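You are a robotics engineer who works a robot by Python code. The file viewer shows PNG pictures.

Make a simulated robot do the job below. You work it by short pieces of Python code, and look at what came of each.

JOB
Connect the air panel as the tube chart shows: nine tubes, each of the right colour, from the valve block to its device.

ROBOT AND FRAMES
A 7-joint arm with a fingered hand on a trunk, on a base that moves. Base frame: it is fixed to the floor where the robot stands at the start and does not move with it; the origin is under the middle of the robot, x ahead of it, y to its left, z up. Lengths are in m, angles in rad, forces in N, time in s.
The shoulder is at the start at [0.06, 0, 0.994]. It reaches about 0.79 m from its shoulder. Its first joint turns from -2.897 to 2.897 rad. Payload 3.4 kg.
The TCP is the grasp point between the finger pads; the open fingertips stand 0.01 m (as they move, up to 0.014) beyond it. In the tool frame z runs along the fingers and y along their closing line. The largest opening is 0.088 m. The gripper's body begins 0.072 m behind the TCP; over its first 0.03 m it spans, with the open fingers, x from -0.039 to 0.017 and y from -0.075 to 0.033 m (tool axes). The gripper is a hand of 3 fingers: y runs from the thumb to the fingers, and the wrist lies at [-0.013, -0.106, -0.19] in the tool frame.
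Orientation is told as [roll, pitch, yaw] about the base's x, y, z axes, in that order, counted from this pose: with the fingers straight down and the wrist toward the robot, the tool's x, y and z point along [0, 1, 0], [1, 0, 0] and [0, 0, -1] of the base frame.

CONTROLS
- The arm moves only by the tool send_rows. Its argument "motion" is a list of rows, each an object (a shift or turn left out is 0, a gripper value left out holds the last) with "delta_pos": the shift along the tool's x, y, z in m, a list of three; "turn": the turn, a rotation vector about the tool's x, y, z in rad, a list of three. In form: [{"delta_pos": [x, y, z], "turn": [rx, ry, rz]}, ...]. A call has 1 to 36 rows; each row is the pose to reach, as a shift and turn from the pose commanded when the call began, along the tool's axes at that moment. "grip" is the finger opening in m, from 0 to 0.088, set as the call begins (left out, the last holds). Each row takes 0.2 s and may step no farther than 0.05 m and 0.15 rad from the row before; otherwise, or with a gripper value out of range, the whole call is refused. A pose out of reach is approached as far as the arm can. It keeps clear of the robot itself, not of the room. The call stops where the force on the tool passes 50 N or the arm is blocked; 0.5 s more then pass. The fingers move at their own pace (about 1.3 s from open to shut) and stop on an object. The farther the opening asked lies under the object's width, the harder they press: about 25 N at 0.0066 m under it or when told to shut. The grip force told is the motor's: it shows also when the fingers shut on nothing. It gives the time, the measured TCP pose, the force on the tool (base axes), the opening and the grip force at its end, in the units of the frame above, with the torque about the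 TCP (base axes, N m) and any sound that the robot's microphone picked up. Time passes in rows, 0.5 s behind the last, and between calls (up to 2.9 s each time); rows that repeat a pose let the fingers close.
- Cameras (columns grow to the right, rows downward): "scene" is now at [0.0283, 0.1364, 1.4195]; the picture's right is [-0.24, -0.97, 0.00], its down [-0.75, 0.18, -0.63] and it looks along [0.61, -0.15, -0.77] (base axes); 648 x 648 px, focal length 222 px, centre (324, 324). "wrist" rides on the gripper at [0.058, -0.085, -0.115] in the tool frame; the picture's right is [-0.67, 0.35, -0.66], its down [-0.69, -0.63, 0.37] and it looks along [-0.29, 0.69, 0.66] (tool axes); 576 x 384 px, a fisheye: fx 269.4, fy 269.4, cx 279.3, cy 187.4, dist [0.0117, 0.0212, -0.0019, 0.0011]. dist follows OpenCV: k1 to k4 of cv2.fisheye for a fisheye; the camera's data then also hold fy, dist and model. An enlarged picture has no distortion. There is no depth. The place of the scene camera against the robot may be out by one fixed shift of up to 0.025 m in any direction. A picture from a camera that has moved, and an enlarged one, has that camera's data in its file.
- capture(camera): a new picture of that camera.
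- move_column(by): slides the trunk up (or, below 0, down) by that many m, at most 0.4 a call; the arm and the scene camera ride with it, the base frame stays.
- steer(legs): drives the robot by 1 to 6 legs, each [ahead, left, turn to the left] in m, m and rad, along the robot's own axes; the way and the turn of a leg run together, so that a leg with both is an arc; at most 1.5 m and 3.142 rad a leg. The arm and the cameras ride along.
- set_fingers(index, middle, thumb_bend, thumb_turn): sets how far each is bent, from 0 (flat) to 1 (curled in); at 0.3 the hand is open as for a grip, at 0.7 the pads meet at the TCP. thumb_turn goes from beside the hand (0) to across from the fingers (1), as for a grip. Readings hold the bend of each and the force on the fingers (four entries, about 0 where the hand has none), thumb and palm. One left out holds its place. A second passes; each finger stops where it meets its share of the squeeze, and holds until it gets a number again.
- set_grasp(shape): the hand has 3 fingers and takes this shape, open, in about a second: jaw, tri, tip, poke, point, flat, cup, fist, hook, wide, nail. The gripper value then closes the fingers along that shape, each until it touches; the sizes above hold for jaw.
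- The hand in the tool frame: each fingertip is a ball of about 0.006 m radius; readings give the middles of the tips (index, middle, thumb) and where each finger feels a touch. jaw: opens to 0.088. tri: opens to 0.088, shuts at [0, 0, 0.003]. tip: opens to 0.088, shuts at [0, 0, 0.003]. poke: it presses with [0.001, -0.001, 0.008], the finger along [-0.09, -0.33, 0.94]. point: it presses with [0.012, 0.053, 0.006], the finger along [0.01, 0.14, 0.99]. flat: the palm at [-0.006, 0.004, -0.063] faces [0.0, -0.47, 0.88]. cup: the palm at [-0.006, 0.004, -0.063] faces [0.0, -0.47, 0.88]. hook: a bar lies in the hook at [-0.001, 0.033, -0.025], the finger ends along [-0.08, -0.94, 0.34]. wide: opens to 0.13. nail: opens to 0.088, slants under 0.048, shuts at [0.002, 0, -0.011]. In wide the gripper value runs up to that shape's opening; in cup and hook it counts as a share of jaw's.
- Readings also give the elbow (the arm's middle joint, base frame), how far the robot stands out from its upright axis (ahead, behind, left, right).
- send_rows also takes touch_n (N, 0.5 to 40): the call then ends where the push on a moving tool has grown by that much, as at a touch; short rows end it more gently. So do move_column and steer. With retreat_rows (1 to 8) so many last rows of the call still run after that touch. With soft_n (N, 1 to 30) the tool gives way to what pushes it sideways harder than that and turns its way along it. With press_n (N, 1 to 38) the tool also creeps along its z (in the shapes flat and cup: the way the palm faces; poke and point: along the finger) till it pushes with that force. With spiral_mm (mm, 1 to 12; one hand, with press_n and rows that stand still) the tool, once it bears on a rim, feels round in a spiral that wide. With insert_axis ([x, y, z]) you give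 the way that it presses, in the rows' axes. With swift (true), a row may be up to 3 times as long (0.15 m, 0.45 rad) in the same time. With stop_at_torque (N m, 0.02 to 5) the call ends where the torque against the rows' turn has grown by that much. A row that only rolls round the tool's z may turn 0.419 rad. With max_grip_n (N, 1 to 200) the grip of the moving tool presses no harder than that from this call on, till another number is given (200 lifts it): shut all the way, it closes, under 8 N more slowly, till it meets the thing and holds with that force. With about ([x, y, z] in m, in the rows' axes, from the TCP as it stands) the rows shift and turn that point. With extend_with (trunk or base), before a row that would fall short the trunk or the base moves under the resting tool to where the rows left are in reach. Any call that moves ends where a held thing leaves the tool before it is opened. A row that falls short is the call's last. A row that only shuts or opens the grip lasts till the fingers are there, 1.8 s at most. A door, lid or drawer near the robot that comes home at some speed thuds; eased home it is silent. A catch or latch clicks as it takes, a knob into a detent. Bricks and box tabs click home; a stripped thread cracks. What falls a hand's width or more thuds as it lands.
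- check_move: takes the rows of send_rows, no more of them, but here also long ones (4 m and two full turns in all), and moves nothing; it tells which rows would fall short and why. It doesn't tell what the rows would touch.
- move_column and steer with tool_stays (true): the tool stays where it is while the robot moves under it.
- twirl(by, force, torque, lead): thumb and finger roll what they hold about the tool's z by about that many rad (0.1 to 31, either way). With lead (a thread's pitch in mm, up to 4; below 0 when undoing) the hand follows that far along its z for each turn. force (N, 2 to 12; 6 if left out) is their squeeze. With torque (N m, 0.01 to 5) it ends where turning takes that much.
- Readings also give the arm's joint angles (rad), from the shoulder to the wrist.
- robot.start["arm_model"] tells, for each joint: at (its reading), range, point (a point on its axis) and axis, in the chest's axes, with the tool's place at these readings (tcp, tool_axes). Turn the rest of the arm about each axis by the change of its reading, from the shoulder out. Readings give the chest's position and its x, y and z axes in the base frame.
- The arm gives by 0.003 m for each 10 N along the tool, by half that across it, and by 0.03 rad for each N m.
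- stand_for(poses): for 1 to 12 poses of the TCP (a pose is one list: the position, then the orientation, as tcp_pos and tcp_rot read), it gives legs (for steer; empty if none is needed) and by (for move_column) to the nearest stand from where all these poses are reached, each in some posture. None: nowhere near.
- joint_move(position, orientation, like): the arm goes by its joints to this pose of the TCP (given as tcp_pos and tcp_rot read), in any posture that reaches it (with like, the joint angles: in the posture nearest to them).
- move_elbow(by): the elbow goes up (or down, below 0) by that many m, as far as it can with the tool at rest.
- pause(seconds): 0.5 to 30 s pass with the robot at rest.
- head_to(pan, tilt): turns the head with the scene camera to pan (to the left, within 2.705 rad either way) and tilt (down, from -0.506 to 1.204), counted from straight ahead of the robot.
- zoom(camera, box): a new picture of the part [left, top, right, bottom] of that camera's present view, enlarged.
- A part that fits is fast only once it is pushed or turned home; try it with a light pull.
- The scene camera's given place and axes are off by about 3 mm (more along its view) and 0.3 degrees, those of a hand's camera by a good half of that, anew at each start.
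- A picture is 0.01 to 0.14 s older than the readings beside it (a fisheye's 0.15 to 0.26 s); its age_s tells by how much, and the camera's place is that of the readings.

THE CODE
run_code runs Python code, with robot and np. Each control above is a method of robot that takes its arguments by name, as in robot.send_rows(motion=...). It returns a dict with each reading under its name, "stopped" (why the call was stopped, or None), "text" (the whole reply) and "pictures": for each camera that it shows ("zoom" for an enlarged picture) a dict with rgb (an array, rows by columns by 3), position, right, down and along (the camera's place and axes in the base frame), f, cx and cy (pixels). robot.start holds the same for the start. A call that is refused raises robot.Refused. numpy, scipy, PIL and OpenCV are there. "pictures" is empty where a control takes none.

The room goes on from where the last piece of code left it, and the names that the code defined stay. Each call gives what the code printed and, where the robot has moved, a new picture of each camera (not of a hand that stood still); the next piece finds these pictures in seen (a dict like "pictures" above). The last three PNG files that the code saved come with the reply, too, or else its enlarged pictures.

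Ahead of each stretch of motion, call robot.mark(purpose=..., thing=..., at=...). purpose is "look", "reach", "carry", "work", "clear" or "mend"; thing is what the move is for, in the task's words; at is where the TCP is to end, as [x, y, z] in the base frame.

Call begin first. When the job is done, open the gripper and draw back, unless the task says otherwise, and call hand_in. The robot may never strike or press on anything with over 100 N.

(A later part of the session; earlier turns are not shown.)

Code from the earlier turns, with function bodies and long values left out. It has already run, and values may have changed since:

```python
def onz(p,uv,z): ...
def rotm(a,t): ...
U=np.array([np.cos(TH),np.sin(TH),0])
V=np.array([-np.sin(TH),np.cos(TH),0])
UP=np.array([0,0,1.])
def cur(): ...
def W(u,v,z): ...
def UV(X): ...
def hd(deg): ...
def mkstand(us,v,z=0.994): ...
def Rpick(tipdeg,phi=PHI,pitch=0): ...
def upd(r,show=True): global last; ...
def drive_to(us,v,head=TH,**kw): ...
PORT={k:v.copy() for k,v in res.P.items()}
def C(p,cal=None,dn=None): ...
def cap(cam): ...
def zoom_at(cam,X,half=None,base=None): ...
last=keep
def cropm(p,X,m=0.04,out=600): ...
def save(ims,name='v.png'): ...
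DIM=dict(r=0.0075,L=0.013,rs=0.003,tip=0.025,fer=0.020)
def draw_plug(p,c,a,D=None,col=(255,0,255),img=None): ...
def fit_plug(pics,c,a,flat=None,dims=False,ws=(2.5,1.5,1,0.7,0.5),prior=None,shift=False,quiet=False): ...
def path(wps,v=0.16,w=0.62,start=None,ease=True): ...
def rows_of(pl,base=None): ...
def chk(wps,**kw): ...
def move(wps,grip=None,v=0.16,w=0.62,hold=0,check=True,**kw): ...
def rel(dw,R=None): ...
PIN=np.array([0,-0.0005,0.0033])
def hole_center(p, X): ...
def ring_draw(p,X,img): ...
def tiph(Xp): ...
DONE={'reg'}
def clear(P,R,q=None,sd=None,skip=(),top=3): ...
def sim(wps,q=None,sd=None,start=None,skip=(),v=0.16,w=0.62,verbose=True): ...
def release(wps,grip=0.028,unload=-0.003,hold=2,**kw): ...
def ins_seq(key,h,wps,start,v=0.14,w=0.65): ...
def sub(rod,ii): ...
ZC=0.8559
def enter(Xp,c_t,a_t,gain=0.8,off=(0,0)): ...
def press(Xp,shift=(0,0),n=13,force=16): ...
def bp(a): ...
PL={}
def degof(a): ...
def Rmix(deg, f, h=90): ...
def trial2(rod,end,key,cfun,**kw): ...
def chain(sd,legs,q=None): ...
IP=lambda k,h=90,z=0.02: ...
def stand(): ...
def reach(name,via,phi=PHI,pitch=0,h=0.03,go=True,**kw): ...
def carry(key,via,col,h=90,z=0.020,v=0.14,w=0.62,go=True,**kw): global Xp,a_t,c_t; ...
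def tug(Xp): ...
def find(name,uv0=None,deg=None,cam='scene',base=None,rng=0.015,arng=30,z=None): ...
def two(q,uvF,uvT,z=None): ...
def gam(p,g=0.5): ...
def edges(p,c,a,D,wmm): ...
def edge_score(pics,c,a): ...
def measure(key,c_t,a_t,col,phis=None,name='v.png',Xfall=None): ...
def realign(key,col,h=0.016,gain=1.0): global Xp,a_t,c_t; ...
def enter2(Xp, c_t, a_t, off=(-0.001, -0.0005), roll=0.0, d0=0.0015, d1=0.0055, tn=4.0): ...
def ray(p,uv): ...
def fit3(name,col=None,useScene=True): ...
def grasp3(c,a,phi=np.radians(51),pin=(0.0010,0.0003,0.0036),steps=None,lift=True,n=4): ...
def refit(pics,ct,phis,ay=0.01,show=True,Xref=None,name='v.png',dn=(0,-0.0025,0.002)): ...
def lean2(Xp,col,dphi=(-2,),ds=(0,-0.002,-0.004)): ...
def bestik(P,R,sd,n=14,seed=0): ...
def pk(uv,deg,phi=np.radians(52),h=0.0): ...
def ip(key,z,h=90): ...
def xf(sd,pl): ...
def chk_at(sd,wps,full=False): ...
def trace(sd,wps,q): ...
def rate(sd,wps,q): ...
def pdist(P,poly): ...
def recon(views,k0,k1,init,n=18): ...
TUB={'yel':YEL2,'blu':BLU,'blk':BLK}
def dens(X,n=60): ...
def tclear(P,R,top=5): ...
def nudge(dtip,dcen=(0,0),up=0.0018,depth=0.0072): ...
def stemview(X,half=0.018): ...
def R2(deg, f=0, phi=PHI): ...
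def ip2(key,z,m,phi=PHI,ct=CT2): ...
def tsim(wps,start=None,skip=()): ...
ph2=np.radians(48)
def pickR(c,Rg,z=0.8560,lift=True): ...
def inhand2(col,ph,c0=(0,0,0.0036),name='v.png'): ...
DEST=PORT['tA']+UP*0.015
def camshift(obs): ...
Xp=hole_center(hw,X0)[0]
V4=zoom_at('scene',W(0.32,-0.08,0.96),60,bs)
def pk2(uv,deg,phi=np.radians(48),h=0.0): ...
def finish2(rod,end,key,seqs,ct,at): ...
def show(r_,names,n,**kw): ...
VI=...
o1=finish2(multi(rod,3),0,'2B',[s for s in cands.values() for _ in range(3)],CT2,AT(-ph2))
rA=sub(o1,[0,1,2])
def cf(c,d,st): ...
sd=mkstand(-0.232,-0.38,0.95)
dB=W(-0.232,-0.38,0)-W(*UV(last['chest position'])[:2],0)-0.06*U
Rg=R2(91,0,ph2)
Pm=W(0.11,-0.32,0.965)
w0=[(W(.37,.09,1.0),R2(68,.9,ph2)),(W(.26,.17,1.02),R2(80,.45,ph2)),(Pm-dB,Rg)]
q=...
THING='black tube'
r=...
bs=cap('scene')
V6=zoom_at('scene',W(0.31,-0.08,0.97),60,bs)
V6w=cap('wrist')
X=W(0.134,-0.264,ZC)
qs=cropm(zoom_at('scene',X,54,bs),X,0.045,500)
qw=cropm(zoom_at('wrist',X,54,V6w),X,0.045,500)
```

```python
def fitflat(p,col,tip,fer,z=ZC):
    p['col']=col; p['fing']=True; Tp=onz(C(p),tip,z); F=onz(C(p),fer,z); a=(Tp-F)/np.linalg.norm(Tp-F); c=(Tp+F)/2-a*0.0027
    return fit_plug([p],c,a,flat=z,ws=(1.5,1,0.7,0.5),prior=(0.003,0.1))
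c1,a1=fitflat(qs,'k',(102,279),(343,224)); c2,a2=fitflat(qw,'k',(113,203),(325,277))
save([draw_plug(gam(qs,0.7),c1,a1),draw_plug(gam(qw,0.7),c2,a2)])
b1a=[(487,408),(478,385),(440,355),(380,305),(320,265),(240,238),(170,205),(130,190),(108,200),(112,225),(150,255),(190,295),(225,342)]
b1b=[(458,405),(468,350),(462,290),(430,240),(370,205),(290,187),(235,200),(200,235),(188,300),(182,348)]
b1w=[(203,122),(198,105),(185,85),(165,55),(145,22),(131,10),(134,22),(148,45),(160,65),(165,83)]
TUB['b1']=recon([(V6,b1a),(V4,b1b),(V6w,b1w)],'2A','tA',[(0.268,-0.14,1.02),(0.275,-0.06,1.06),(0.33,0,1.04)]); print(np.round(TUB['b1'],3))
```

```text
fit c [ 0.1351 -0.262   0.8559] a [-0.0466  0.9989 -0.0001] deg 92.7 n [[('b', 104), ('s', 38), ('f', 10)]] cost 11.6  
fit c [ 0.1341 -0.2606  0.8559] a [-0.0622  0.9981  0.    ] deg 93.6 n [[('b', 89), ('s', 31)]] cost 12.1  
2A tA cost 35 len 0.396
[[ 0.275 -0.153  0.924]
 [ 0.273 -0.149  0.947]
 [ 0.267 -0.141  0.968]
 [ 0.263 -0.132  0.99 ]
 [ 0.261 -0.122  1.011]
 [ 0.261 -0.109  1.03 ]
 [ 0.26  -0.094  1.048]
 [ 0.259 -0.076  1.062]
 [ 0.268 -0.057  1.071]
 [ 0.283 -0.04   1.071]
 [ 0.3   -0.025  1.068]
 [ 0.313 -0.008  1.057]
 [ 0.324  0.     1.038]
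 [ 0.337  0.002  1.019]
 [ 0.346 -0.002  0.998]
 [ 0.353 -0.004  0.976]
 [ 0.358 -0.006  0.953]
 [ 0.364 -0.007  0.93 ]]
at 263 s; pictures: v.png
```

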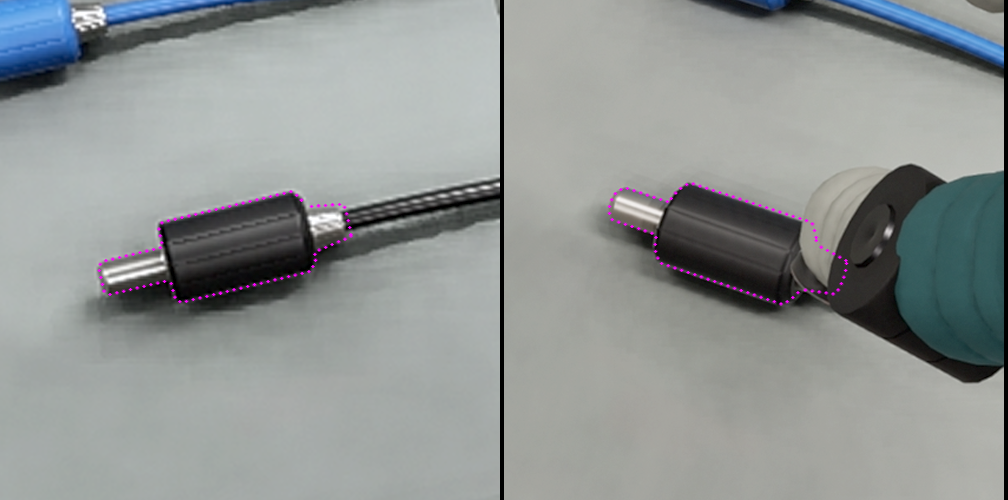

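```python
def pickgo(c,Rg,via=(),z=0.8560,lift=True,f0=3.5,v=0.14):
    Pg=c-Rg@PIN; Pg[2]=z-(Rg@PIN)[2]
    pl=path(list(via)+[(Pg+UP*0.028-Rg[:,2]*0.006,Rg),(Pg+UP*0.005,Rg)],v=v)+[(Pg+UP*h,Rg) for h in (0.002,0.0007,0)]
    rr=robot.check_move(motion=rows_of(pl[-36:] if len(pl)<=36 else [pl[int(i)] for i in np.linspace(0,len(pl)-1,36)]))
    if 'every row' not in rr['text']: print(rr['text']); return None
    base=cur()
    for i in range(0,len(pl),36):
        r=upd(robot.send_rows(motion=rows_of(pl[i:i+36],base))); base=pl[min(i+35,len(pl)-1)]
        if r['stopped']: return r
    print(r['finger forces'],'plug in tool',cur()[1].T@(c-cur()[0]))
    ff=r['finger forces'][0]+r['finger forces'][4]; dz=float(np.clip((ff-f0)*0.0005,-0.0012,0.002))
    r=upd(robot.send_rows(motion=[rel(UP*dz)]*4,grip=0.0,max_grip_n=10)); print(r['finger forces'],r['fingertips'])
    ok=r['gripper_width']>0.0075 and min(r['finger forces'][0],r['finger forces'][4])>2.5
    if lift and ok:
        robot.mark(purpose='carry',thing=THING,at=[float(x) for x in DEST])
        r=upd(robot.send_rows(motion=[rel(UP*h) for h in (0.004,0.011,0.020,0.028,0.032)])); print(r['finger forces'],r['fingertips'])
    return r
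c=(c1+c2)/2; a=hd(93); PL['k1L']=(c,a); DEST=PORT['2B']+UP*0.015
r=pickgo(c,R2(93,0,ph2))
if r: c_t,a_t=inhand2('k',(-46,-52))
```

```text
t 265.3 stop: None | uvz [ 0.1368 -0.2636  0.8601] rot [0.735 0.    0.156] F [-0.5, -0.3, 3.0] T [0.05, 0.01, 0.03] w 0.0263 gf 0.0
   q [ 0.1   0.05 -0.01  2.4   1.59  0.67 -1.24] elb [-0.19 -0.38  1.21] {'touch': [[-0.0041, 0.0201, 0.0107], None, [-0.0037, -0.0208, 0.0095]], "joints allow a turn about the tool's z of": [0.349, -3.665]}
[1.3, 0.0, 0.1, 0.1, 1.3, 0.0] plug in tool [-0.001  -0.0021  0.0047]
t 266.7 stop: None | uvz [ 0.1365 -0.2635  0.8598] rot [0.735 0.    0.156] F [-0.4, -0.4, 2.5] T [0.0, 0.06, -0.01] w 0.0086 gf 9.5
   q [ 0.1   0.05 -0.01  2.4   1.59  0.67 -1.24] elb [-0.19 -0.38  1.21] {'mean force': [0.58, -0.19, 3.51], 'touch': [[0.0011, 0.0051, 0.0038], None, [-0.0003, -0.0102, 0.0037]], "joints allow a turn about the tool's z of": [0.349, -3.665]}
[8.9, 0.0, 0.0, 0.0, 12.2, 0.1] [[0.0017, 0.008, 0.0044], [-0.007, -0.003, -0.0439], [0.0014, -0.0143, 0.002]]
t 268.2 stop: None | uvz [ 0.1368 -0.2629  0.8897] rot [0.733 0.    0.157] F [0.1, 0.2, -0.1] T [-0.03, 0.01, -0.06] w 0.0086 gf 4.8
   q [ 0.09 -0.05 -0.01  2.38  1.44  0.68 -1.05] elb [-0.21 -0.38  1.21] {'touch': [[0.0008, 0.0061, 0.0042], None, [0.0012, -0.0091, 0.0034]], "joints allow a turn about the tool's z of": [0.175, -3.665]}
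[4.9, 0.1, 0.0, 0.0, 4.8, 0.0] [[0.0011, 0.0088, 0.0036], [-0.0075, -0.0024, -0.0481], [0.0014, -0.0143, 0.002]]
   phi -48.7 ay 0.047 [ 0.0013 -0.0029  0.0015] score 165
   phi -49.7 ay 0.034 [ 0.0012 -0.0028  0.0018] score 166
   phi -48.6 ay 0.047 [ 0.0014 -0.0031  0.0014] score 165
at 268 s; pictures: scene, wrist, v.png
```

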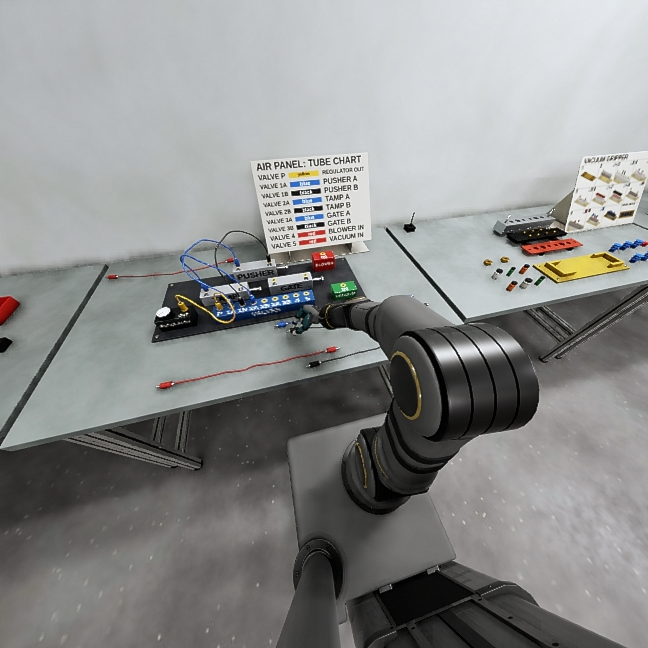

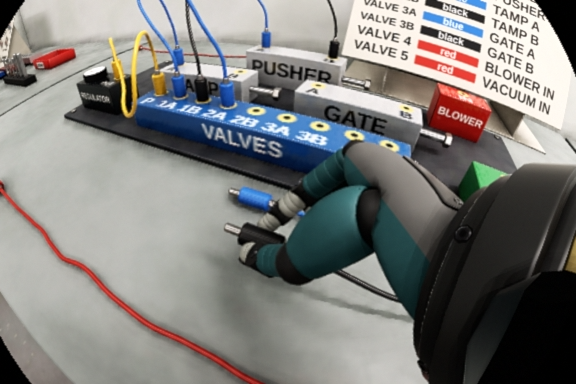

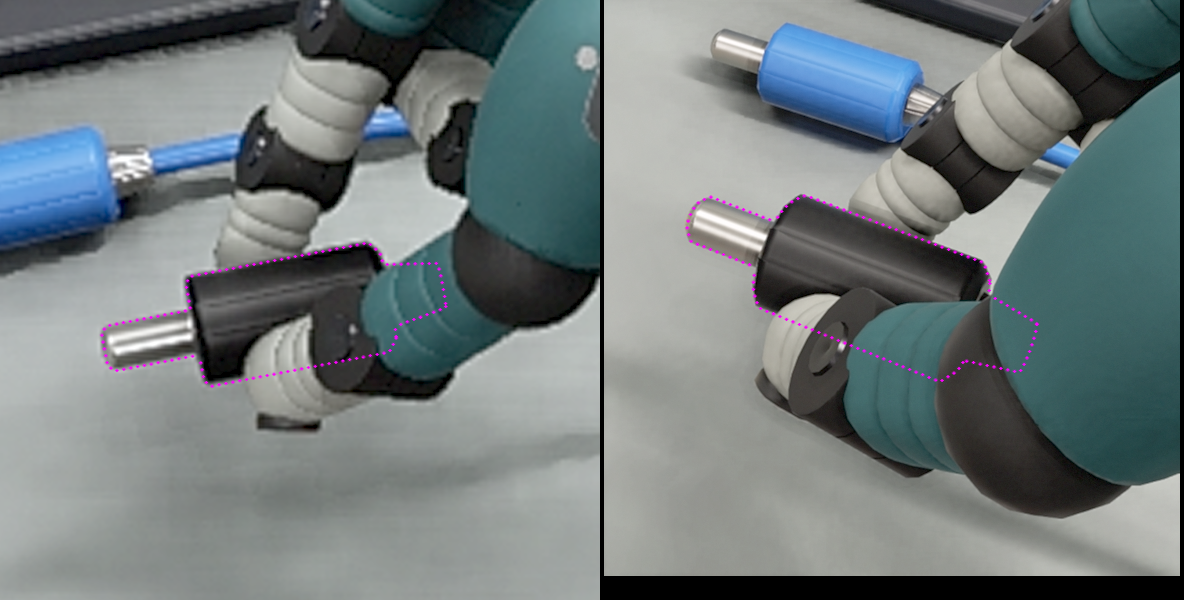

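```python
def carry2(key,via,col,m,phi=None,v=0.14,z=0.02,go=True):
    global c_t,a_t,Xp
    ph=phi or -np.arctan2(-a_t[0],a_t[2]); Ph,Rh=ip2(key,z,m,ph,ct=c_t); wps=list(via)+[(Ph,Rh)]; sim(wps,v=v); tsim(wps)
    if not go: return chk(wps,v=v)
    robot.mark(purpose='carry',thing=THING,at=[float(x) for x in Ph-UP*0.032])
    r=move(wps,hold=2,v=v)
    if r and not r['stopped']: p0=-np.degrees(ph); c_t,a_t,Xp=measure(key,c_t,a_t,col,phis=(p0+16,p0+8,p0,p0-7))
    return r
CT_pick=c_t.copy()
r=carry2('2B',VI['a'],'k',210,phi=np.radians(46))
```

```text
sim rows 25 err 0.0001 margin 0.19 maxdq 0.37 q [ 0.3   0.52  0.51  1.5   0.84  0.97 -2.69] [('index-plug2A', 22), ('thumb-plug2A', 44), ('mid-plug2A', 44), ('mid-table', 51), ('index-plug1B', 55)]
   tubes [('index-yel', 13), ('index-b1', 19), ('mid-b1', 28), ('mid-yel', 30)]
25 rows: every row is in reach
t 273.9 stop: None | uvz [ 0.2743 -0.1837  0.9376] rot [-0.805  0.004  2.201] F [-0.2, -0.1, -0.6] T [0.02, -0.01, -0.02] w 0.0077 gf 3.9
   q [ 0.29  0.52  0.5   1.49  0.84  0.97 -2.7 ] elb [-0.08 -0.4   1.16] {'mean force': [0.18, -0.58, 0.01], 'touch': [[0.0007, 0.0055, 0.0033], None, [-0.0005, -0.0089, 0.0028]], "joints allow a turn about the tool's z of": [1.571, -1.92]}
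   err mm [0.8 1.3 0.6] rad 0.0048
scene ring offset uv mm [1.7 1. ] score 16.5
wrist ring offset uv mm [-0.5  1.5] score 21.1
   phi -55.1 ay 0.018 [-0.0008 -0.0016  0.0045] score 85
   phi -55.2 ay 0.017 [-0.0008 -0.0015  0.0047] score 86
   phi -55.6 ay 0.014 [-0.0009 -0.0014  0.0048] score 85
tip-port mm [ 0.4  1.3 20.2] centre [ 4.1  3.1 44.6] tilt [-8.4 -4.2]
at 274 s; pictures: scene, wrist, v.png
```

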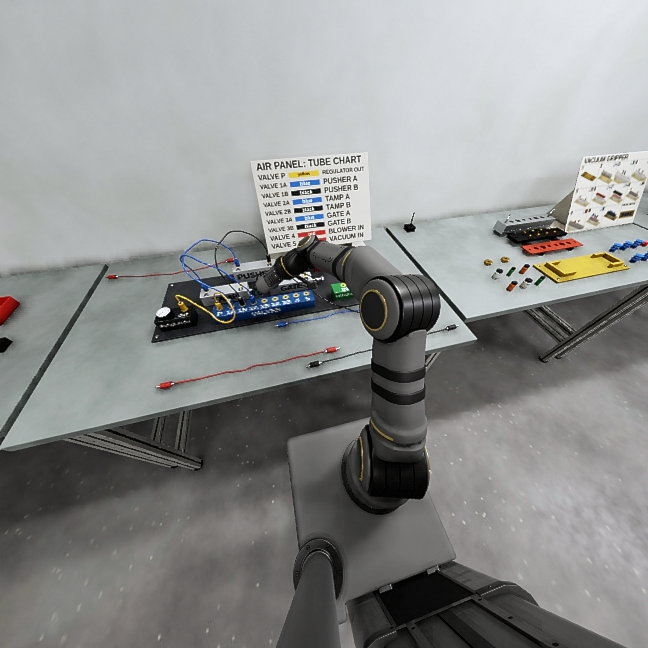

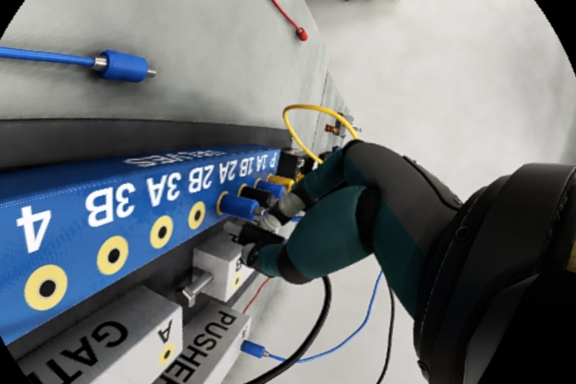

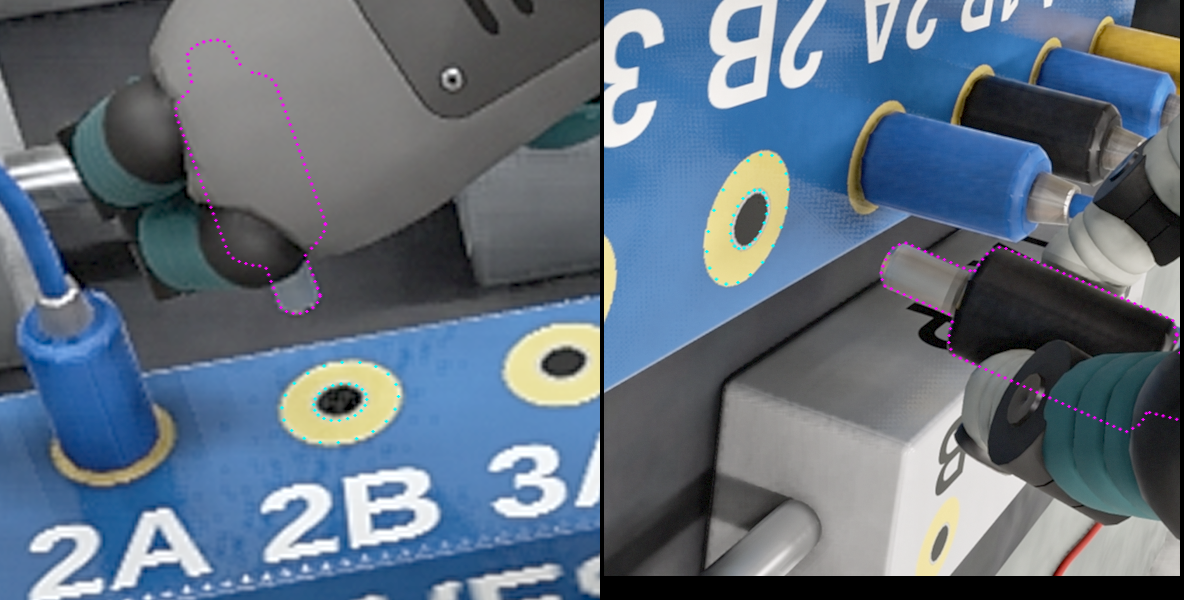

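```python
T,R=cur(); a=R@a_t; ax=np.cross(a,-UP); n=np.linalg.norm(ax); R1=rotm(ax/n,0.9*np.arcsin(n))@R; P1=Xp-UP*0.014-R1@(c_t+DIM['tip']*a_t)
print([(k,round(d*1000)) for k,d in clear(P1,R1,top=4)]); sim([(P1+UP*0.02,R1),(P1,R1)])
r=enter(Xp,c_t,a_t,0.9,off=(0.0,0.0))
def view2(X,name='v.png'):
    w=zoom_at('wrist',X+UP*0.008,44,cap('wrist')); q=cropm(zoom_at('scene',X,54,cap('scene')),X+UP*0.006,0.025,576); save([gam(q,0.6),gam(w,0.7)],name); return q,w
q,w=view2(Xp)
```

```text
[('thumb-valve', 12), ('index-valve', 12), ('index-plug2A', 16), ('mid-plug2A', 30)]
sim rows 4 err 0.0000 margin 0.04 maxdq 0.21 q [ 0.62  0.64  0.88  1.69  0.82  0.73 -2.96] [('thumb-valve', 12), ('index-valve', 12), ('index-plug2A', 16), ('thumb-plug2A', 43), ('mid-plug2A', 44)]
t 277.2 stop: stopped in row 12: the force on the tool changed by as much as was asked; the commanded pose now lies on the row's line, as far along as the tool got | uvz [ 0.2691 -0.1876  0.9125] rot [-0.949  0.006  2.209] F [-0.1, 0.9, -2.2] T [0.02, 0.02, 0.01] w 0.0076 gf 10.0
   q [ 0.49  0.56  0.69  1.67  0.96  0.83 -3.  ] elb [-0.08 -0.43  1.16] {'touch': [[0.0011, 0.0063, 0.0039], None, [0.0014, -0.0089, 0.0016]], "joints allow a turn about the tool's z of": [1.222, -2.443], 'stopped in row 12': "the force on the tool changed by as much as was asked; the commanded pose now lies on the row's line, as far along as the tool got"}
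tip mm [-1.4 -0.8 -4.6] [9.2, 0.0, 0.1, 0.0, 8.7, 0.0]
at 277 s; pictures: scene, wrist, v.png
```

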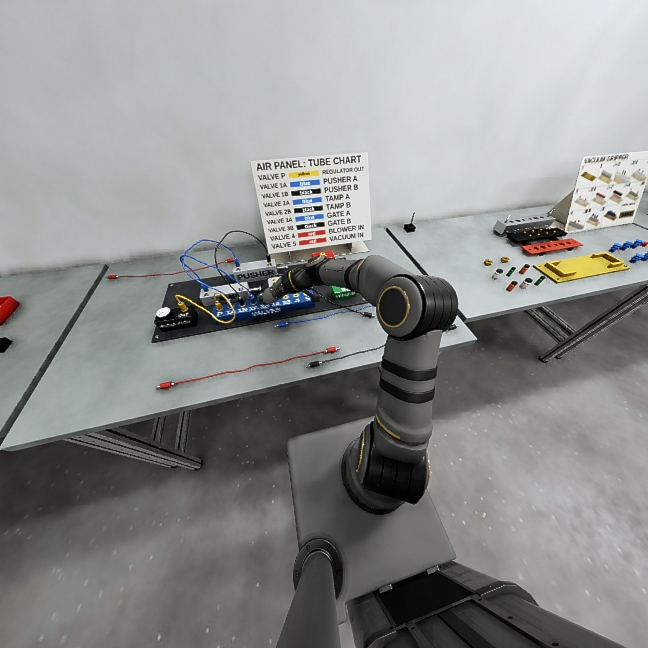

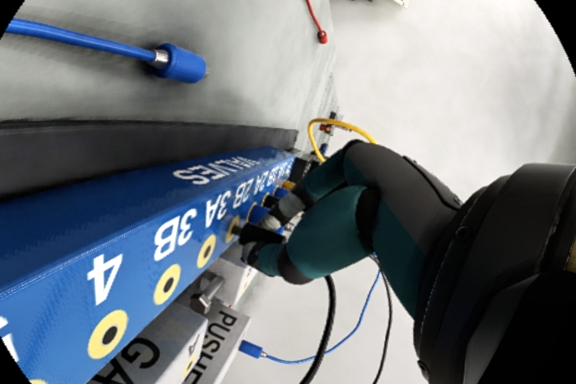

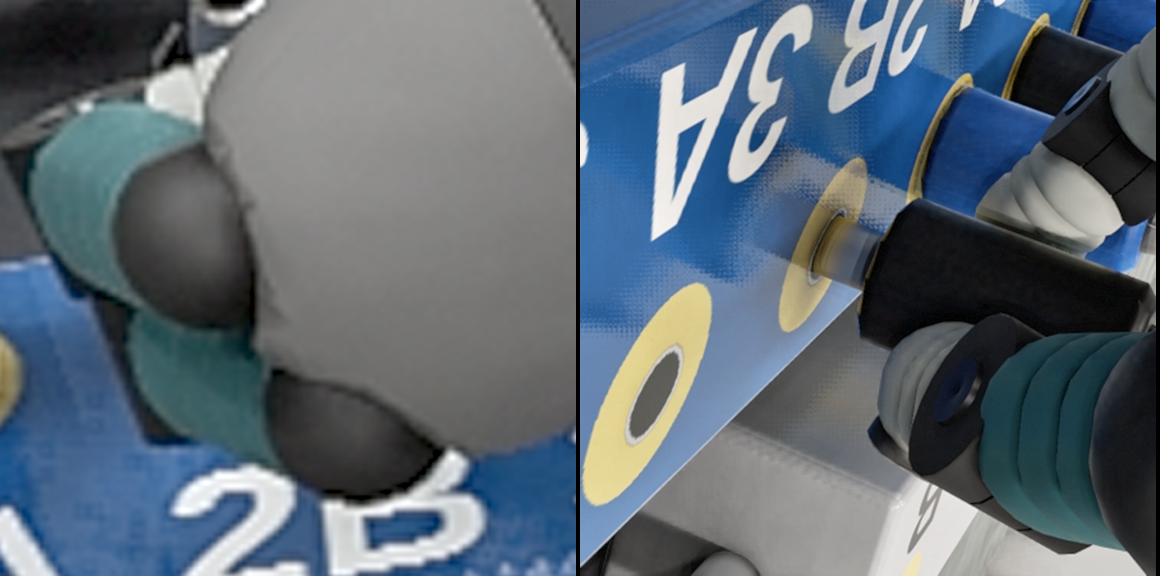

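```python
def seat(Xp,fwd=0.0012,n=10,shift=(0,0)):
    T,R=cur(); f=R[:,2].copy(); f[2]=0; f/=np.linalg.norm(f); d=f*fwd+shift[0]*U+shift[1]*V
    r=upd(robot.send_rows(motion=[rel(d*0.7),rel(d)],grip=0.0,max_grip_n=24)); print(r['finger forces'])
    if np.linalg.norm(r['contact_force'][:2])>7: print('side load'); return r
    r=press(Xp,n=n)
    if 'heard' in r:
        fz=r['contact_force'][2]; d=0.00052*(fz+5.0)
        r=upd(robot.send_rows(motion=[rel(UP*d*f) for f in (0.35,0.7,1,1)])); r['snapped']=True; print('tip mm',np.round(tiph(Xp)*1000,1),r['finger forces'])
    return r
r=seat(Xp)
q,w=view2(Xp)
```

```text
t 278.0 stop: None | uvz [ 0.2686 -0.1861  0.9134] rot [-0.95   0.009  2.207] F [-0.2, 1.1, -0.6] T [0.01, -0.01, -0.03] w 0.0084 gf 10.7
   q [ 0.48  0.56  0.69  1.67  0.96  0.83 -3.  ] elb [-0.08 -0.43  1.16] {'touch': [[0.0014, 0.0062, 0.0032], None, [0.001, -0.0088, 0.0018]], "joints allow a turn about the tool's z of": [1.222, -2.443]}
[10.8, 0.0, 0.0, 0.1, 10.5, 0.0]
t 280.3 stop: None | uvz [ 0.2687 -0.1873  0.9057] rot [-0.958  0.006  2.206] F [0.3, 0.2, 16.5] T [0.03, 0.03, 0.01] w 0.007 gf 23.7
   q [ 0.51  0.58  0.72  1.68  0.96  0.8  -3.03] elb [-0.08 -0.43  1.15] {'mean force': [-0.06, 0.31, 11.29], 'touch': [[-0.0009, 0.006, 0.0037], None, [-0.0006, -0.0081, 0.0019]], "joints allow a turn about the tool's z of": [1.222, -2.443]}
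tip mm [ -1.5  -0.3 -11.3] [23.4, 0.0, 0.0, 0.0, 25.1, 0.0]
at 280 s; pictures: scene, wrist, v.png
```

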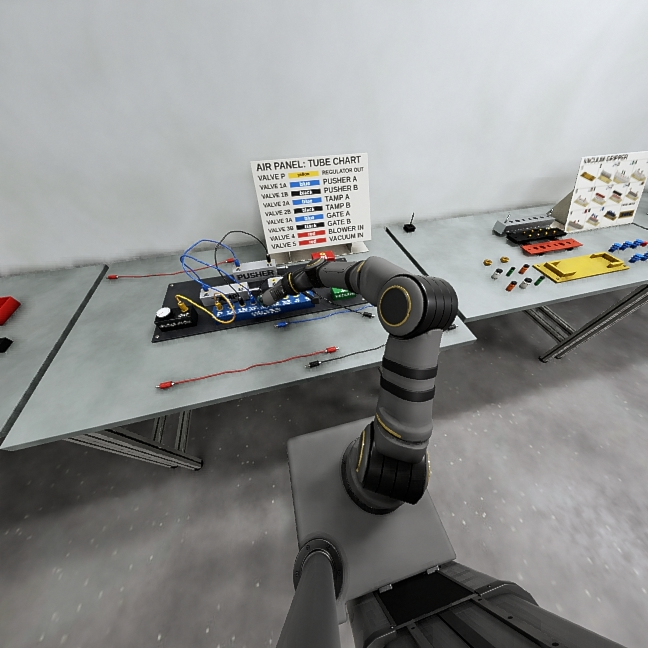

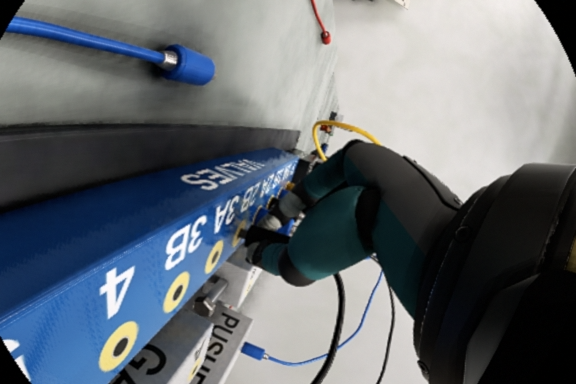

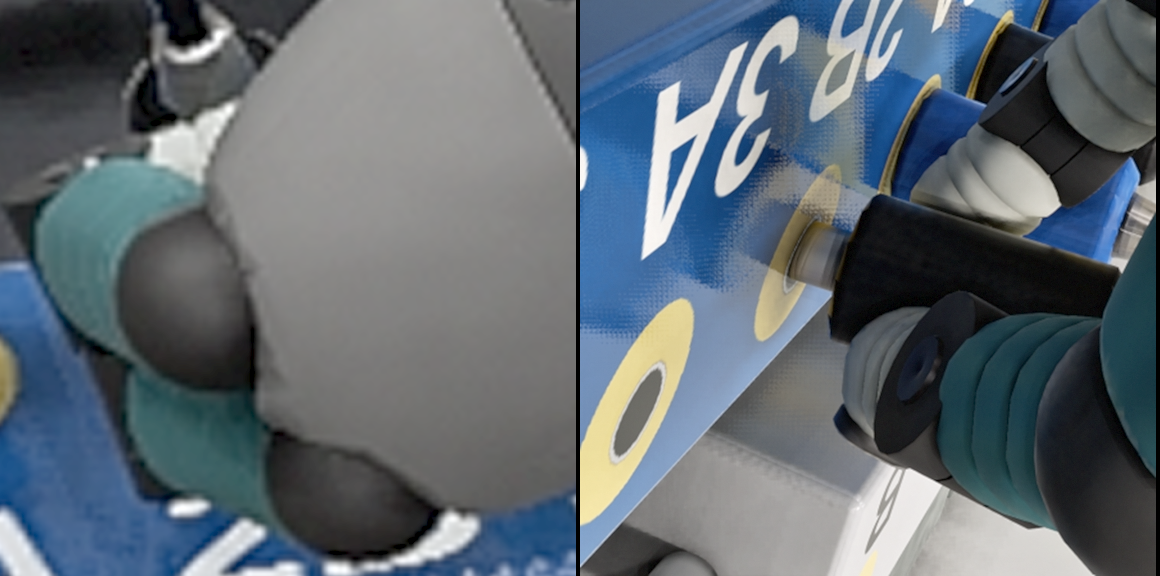

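```python
bw=cap('wrist'); w=zoom_at('wrist',Xp+UP*0.012,46,bw); w['fing']=True; w['col']='k'; T,R=cur()
bs=cap('scene'); q=cropm(zoom_at('scene',Xp,54,bs),Xp+UP*0.02,0.04,576); q['fing']=True; q['col']='k'
X3,s3=hole_center(w,PORT['3A']); X2,s2=hole_center(w,PORT['2B']); print('3A',np.round((UV(X3)-UV(PORT['3A']))*1000,1),s3,'2B',np.round((UV(X2)-UV(PORT['2B']))*1000,1),s2)
Xs,ss=hole_center(cropm(zoom_at('scene',PORT['4'],54,bs),PORT['4'],0.04),PORT['4']); print('scene 4',np.round((UV(Xs)-UV(PORT['4']))*1000,1),ss)
res=[]
for dz in (0.017,0.019,0.021):
    c1,a1=fit_plug([w],X2+UP*dz-0.001*U,-UP+0.04*U,prior=(0.002,0.08),quiet=True,ws=(2,1.2,0.7,0.5)); sc=edge_score([w],c1,a1); res.append((sc,c1,a1))
    print('centre-port',np.round((UV(c1)-UV(X2))*1000,1),'tip',np.round((UV(c1+a1*DIM['tip'])-UV(X2))*1000,1),'tilt',np.round(np.degrees([a1@U,a1@V]),1),'score %.0f'%sc)
sc,c1,a1=max(res,key=lambda t:t[0])
save([ring_draw(q,Xp,draw_plug(gam(q,0.6),c1+0.002*U,a1)),ring_draw(w,X2,draw_plug(gam(w,0.6),c1,a1))]); print(last['text'])
```

```text
3A [1.8 2.9 0. ] 10.710174 2B [2.  2.6 0. ] 5.5828915
scene 4 [1.4 0.6 0. ] 8.400119
centre-port [-2.1  1.4 18.2] tip [-0.7 -0.4 -6.4] tilt [ 3.2 -4.3] score 51
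centre-port [-2.4  0.8 18.3] tip [-1.  -0.9 -6.3] tilt [ 3.3 -3.9] score 50
centre-port [-2.7  1.  22.7] tip [-0.6  0.4 -1.9] tilt [ 4.8 -1.4] score 33
time: 280.3
tcp_pos: [0.696, -0.1128, 0.9057]
tcp_rot: [-0.958, 0.006, 2.206]
contact_force: [0.3, 0.2, 16.5]
mean force: [-0.06, 0.31, 11.29]
wrist_torque: [0.03, 0.03, 0.01]
gripper_width: 0.007
grasp_force: 23.7
shape: tip
bend: [0.66, 1.0, 0.63, 1.0]
finger forces: [23.4, 0.0, 0.0, 0.0, 25.1, 0.0]
fingertips: [[0.0009, 0.0089, 0.0037], [-0.0072, -0.0019, -0.0489], [-0.0024, -0.011, 0.0011]]
touch: [[-0.0009, 0.006, 0.0037], -, [-0.0006, -0.0081, 0.0019]]
joint angles: [0.506, 0.576, 0.717, 1.679, 0.956, 0.805, -3.028]
elbow: [0.3774, -0.3965, 1.1528]
joints allow a turn about the tool's z of: [1.222, -2.443]
trunk travel left (down, up): [-0.424, 0.166]
robot x, y, heading: [0.1599, -0.3617, 0.102]
stands out: [0.578, 0.266, 0.277, 0.272]
chest position: [0.158, -0.3606, 0.9498]
chest axes: [[0.9944, 0.1053, 0.0013], [-0.1053, 0.9944, -0.0001], [-0.0013, -0.0001, 1.0]]
head pan, tilt: [-0.241, 0.887]
at 280 s; pictures: v.png
```

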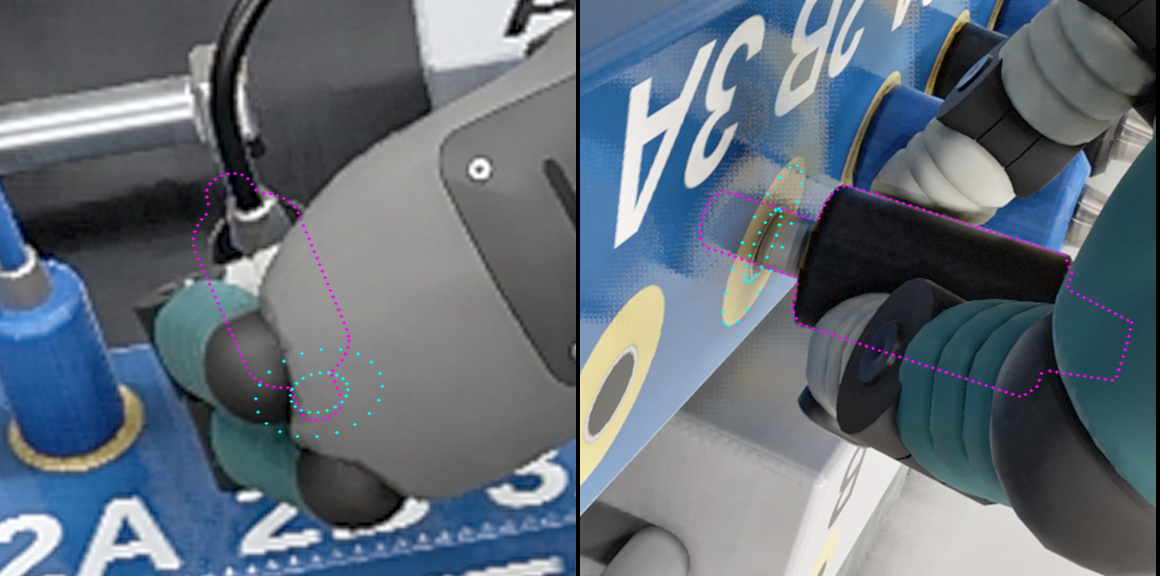

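```python
def press_tilt(Xp,rv,shift,force=20,n=9):
    T,R=cur(); ang=np.linalg.norm(rv); Rr=rotm(rv/ang,ang) if ang>0 else np.eye(3); pl=[]
    for i in range(n):
        f=min(1,(i+1)/2); Ri=rotm(rv/ang,ang*f) if ang>0 else np.eye(3); pl.append((Xp+Ri@(T-Xp)+(shift[0]*U+shift[1]*V)*f,Ri@R))
    r=upd(robot.send_rows(motion=rows_of(pl),grip=0.0,max_grip_n=26,press_n=force,insert_axis=[float(x) for x in R.T@(-UP)])); print('tip mm',np.round(tiph(Xp)*1000,1),r['finger forces']); return r
def tug2(Xp):
    fz=last['contact_force'][2]; d=0.00052*(fz+5.0)
    r=upd(robot.send_rows(motion=[rel(UP*d*f) for f in (0.35,0.7,1,1)])); print('tip mm',np.round(tiph(Xp)*1000,1),r['finger forces']); return r
r=press_tilt(Xp,V*0.06,(0.0010,0.0))
if 'heard' in r: r=tug2(Xp)
q,w=view2(Xp)
```

```text
t 282.4 stop: None | uvz [ 0.2696 -0.1885  0.9017] rot [-0.908 -0.022  2.202] F [-0.9, -2.5, 15.8] T [0.11, 0.0, -0.07] w 0.0061 gf 25.1
   q [ 0.47  0.6   0.69  1.64  0.92  0.83 -2.94] elb [-0.07 -0.43  1.15] {'mean force': [0.08, -0.54, 15.84], 'touch': [[-0.0002, 0.007, 0.0039], None, [-0.003, -0.0089, 0.0012]], "joints allow a turn about the tool's z of": [1.222, -2.269], 'heard': 'snap'}
tip mm [ -2.2  -1.5 -15.5] [24.2, 0.0, 0.0, 0.0, 26.1, 0.1]
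t 283.3 stop: None | uvz [ 0.2696 -0.1865  0.9041] rot [-0.896 -0.025  2.203] F [-0.4, -2.0, -3.1] T [-0.02, 0.02, -0.02] w 0.0061 gf 25.0
   q [ 0.47  0.59  0.68  1.63  0.9   0.84 -2.92] elb [-0.07 -0.43  1.15] {'touch': [[0.0011, 0.0065, 0.0041], None, [-0.0001, -0.0081, 0.0028]], "joints allow a turn about the tool's z of": [3.316, -2.269]}
tip mm [ -2.5   0.4 -13.2] [23.3, 0.0, 0.0, 0.0, 23.8, 0.0]
at 283 s; pictures: scene, wrist, v.png
```

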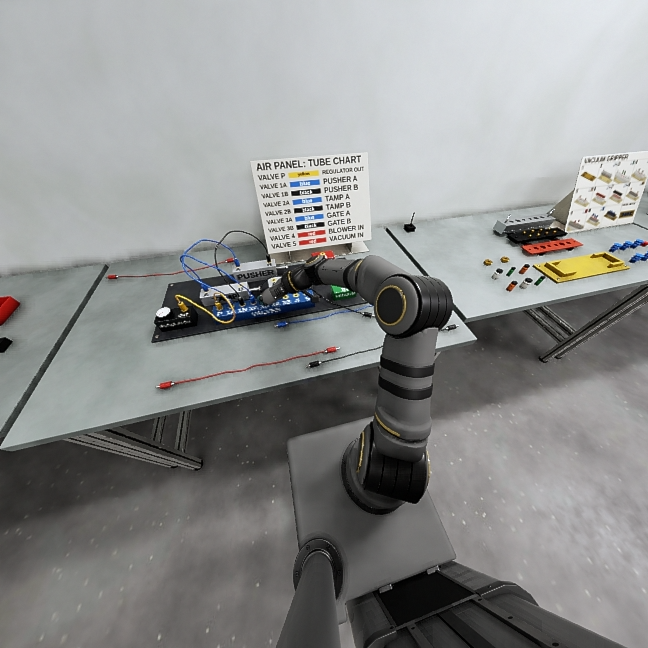

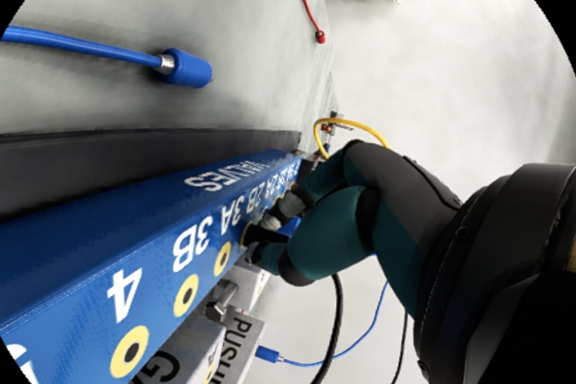

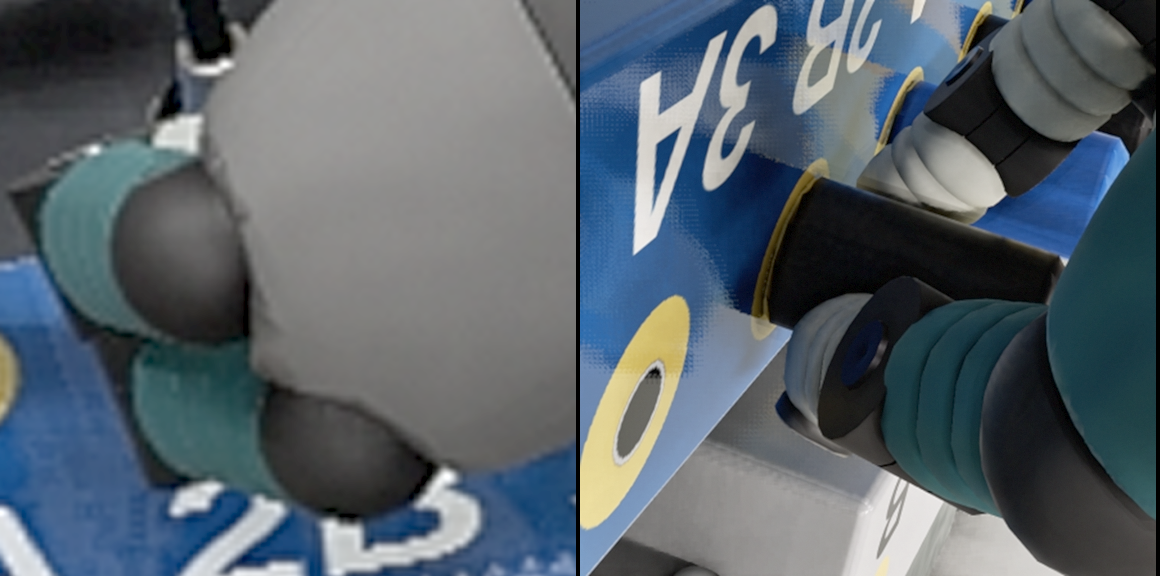

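```python
DONE.add('2B'); r=release(None,grip=0.026,unload=-0.002)
bs=cap('scene'); bw=cap('wrist'); z=zoom_at('scene',W(0.22,-0.42,0.88),80,bs); X=W(0.16,-0.52,ZC); q=cropm(zoom_at('scene',X,54,bs),X,0.07,648); save([gam(z,0.7),gam(q,0.7)])
```

```text
t 285.1 stop: None | uvz [ 0.248  -0.2014  0.9389] rot [-0.899 -0.021  2.203] F [0.0, -0.8, 0.0] T [0.01, -0.03, -0.02] w 0.0278 gf 0.0
   q [ 0.56  0.44  0.72  1.71  0.94  0.92 -2.9 ] elb [-0.11 -0.43  1.17] {"joints allow a turn about the tool's z of": [1.571, -2.269]}
at 285 s; pictures: scene, wrist, v.png
```

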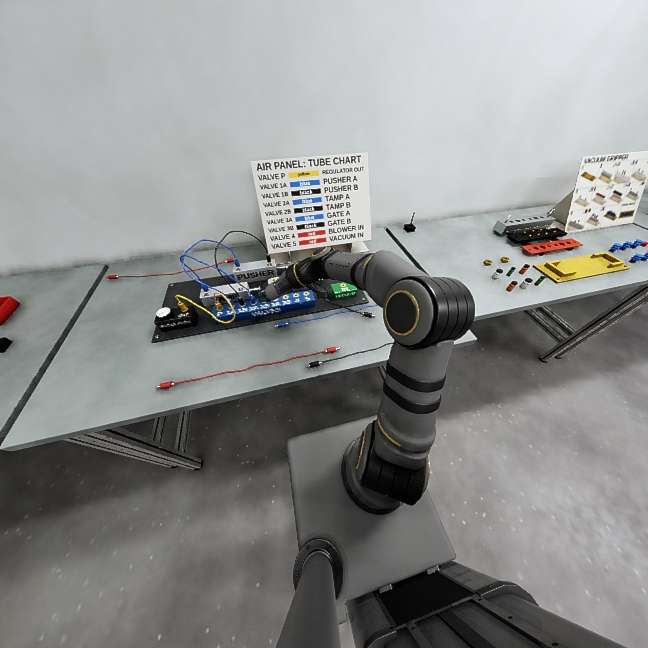

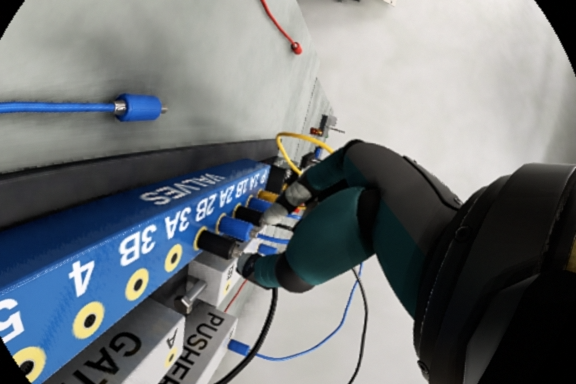

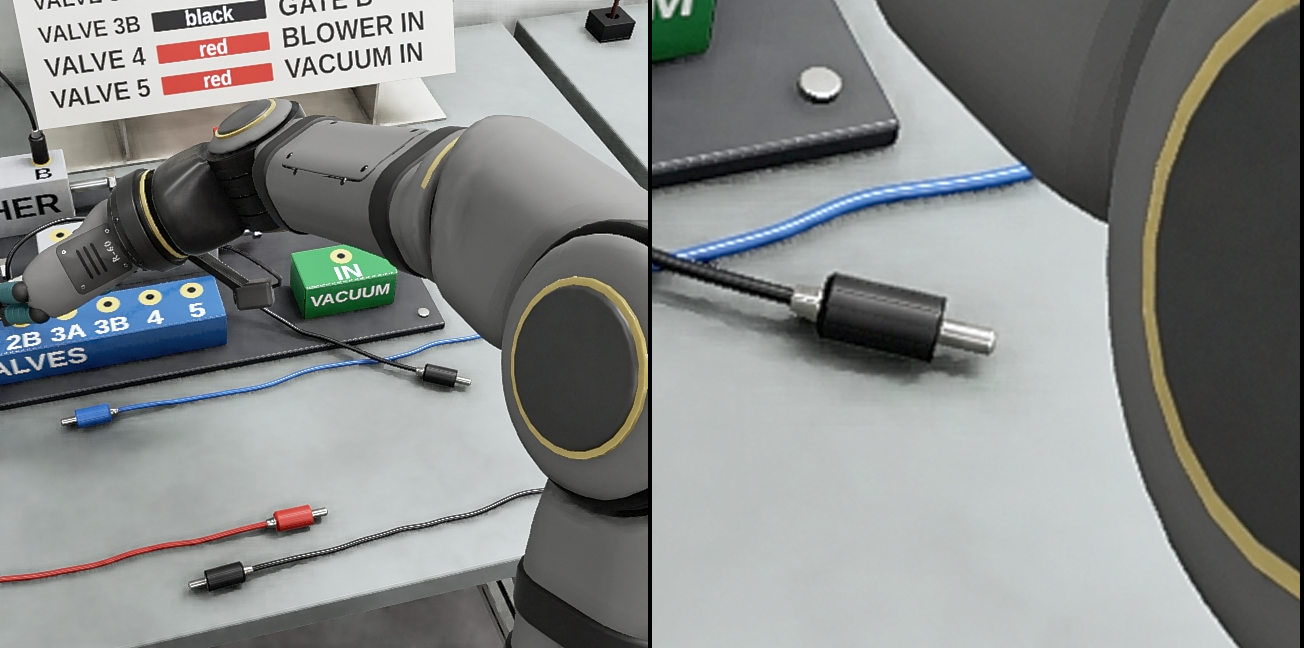

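```python
c,a=fitflat(q,'k',(343,343),(140,298)); PL['k1R']=(c,a)
TUB['k1']=np.array([(0.275,-0.1875,0.924),(0.285,-0.195,0.955),(0.31,-0.24,0.975),(0.315,-0.31,0.95),(0.29,-0.37,0.9),(0.24,-0.41,0.865),(0.2,-0.46,0.857),(0.175,-0.5,0.856)])
via=[(W(.19,-.27,.985),R2(185,.75,ph2)),(W(.15,-.40,.99),R2(115,.3,ph2)),(W(.155,-.495,.935),Rmix(-112,.15))]
ph1=np.radians(50); R=Rpick(degof(a),ph1); tsim(via+[(c-R@PIN+UP*0.03,R)])
if reach('k1R',via,phi=ph1,go=False,w=0.7): r=reach('k1R',via,phi=ph1,w=0.7)
```

```text
fit c [ 0.1668 -0.5008  0.8559] a [-0.5196 -0.8544  0.    ] deg -121.3 n [[('b', 106), ('s', 23), ('f', 16)]] cost 11.0  
   tubes [('index-k1', 33), ('thumb-k1', 38), ('index-b1', 53), ('mid-k1', 57)]
sim rows 27 err 0.0001 margin 0.12 maxdq 0.38 q [ 0.81  0.4   1.01  1.96 -1.37  1.28  1.13] [('index-vac', 32), ('thumb-plug2B', 41), ('index-plug2B', 41), ('index-plate', 45), ('thumb-valve', 50)]
30 rows: every row is in reach
sim rows 27 err 0.0001 margin 0.12 maxdq 0.38 q [ 0.81  0.4   1.01  1.96 -1.37  1.28  1.13] [('index-vac', 32), ('thumb-plug2B', 41), ('index-plug2B', 41), ('index-plate', 45), ('thumb-valve', 50)]
27 rows: every row is in reach
t 291.0 stop: None | uvz [ 0.1674 -0.4982  0.8884] rot [-0.698  0.003 -0.44 ] F [0.0, 0.0, 0.2] T [0.0, 0.01, 0.02] w 0.0277 gf 0.1
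   q [ 0.87  0.47  1.11  1.95 -1.42  1.34  1.13] elb [-0.13 -0.45  1.18] {'mean force': [0.32, -0.45, 0.25], "joints allow a turn about the tool's z of": [1.92, -2.443]}
   err mm [-1.1  1.  -0. ] rad 0.0035
k1R 0.50 fit c [ 0.1665 -0.489   0.8559] a [-0.4791 -0.8777 -0.    ] deg -118.6 n [[('b', 49), ('s', 9), ('f', 4)]] cost 4.2
at 291 s; pictures: scene, wrist, v.png
```

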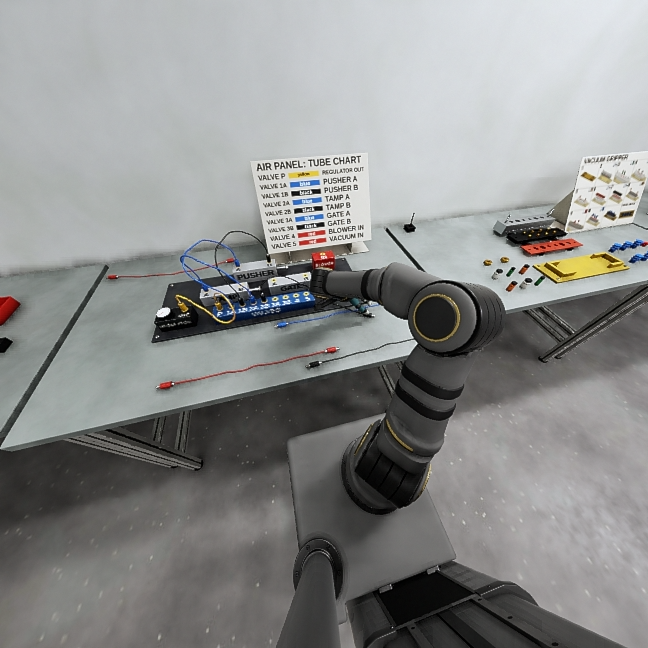

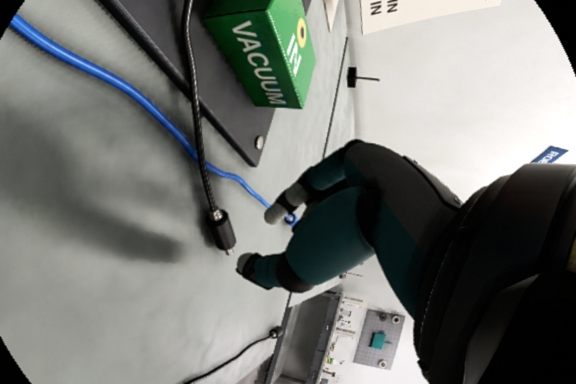

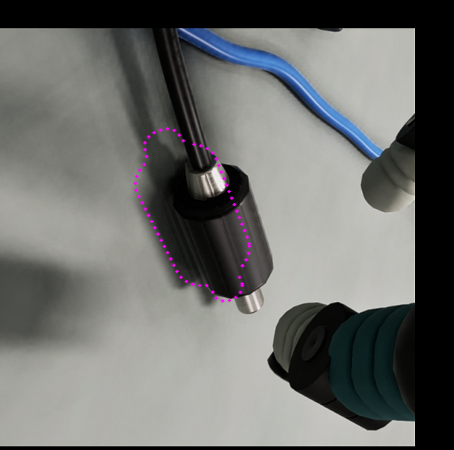

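```python
qw=find.q; qw['fing']=True
c2,a2=fitflat(qw,'k',(251,306),(205,168))
c3,a3=fit_plug([q,qw],(c+c2)/2,a2,prior=(0.003,0.15),shift=True,ws=(1.5,1,0.7,0.5))
save([draw_plug(gam(qw,0.7),c2,a2),draw_plug(gam(qw,0.7),c3,a3),draw_plug(gam(q,0.7),c3+fit_plug.sh[0],a3)])
```

```text
fit c [ 0.1657 -0.5018  0.8559] a [-0.5158 -0.8567 -0.0001] deg -121.0 n [[('b', 93), ('s', 17), ('f', 14)]] cost 8.6  
fit c [ 0.1657 -0.5009  0.8563] a [-0.5103 -0.86   -0.0089] deg -120.7 n [[('b', 106), ('s', 22), ('f', 16)], [('b', 91), ('s', 17), ('f', 13)]] cost 24.2  [[ 0.0005  0.0004  0.0001]
 [-0.     -0.     -0.    ]]
at 291 s; pictures: v.png
```

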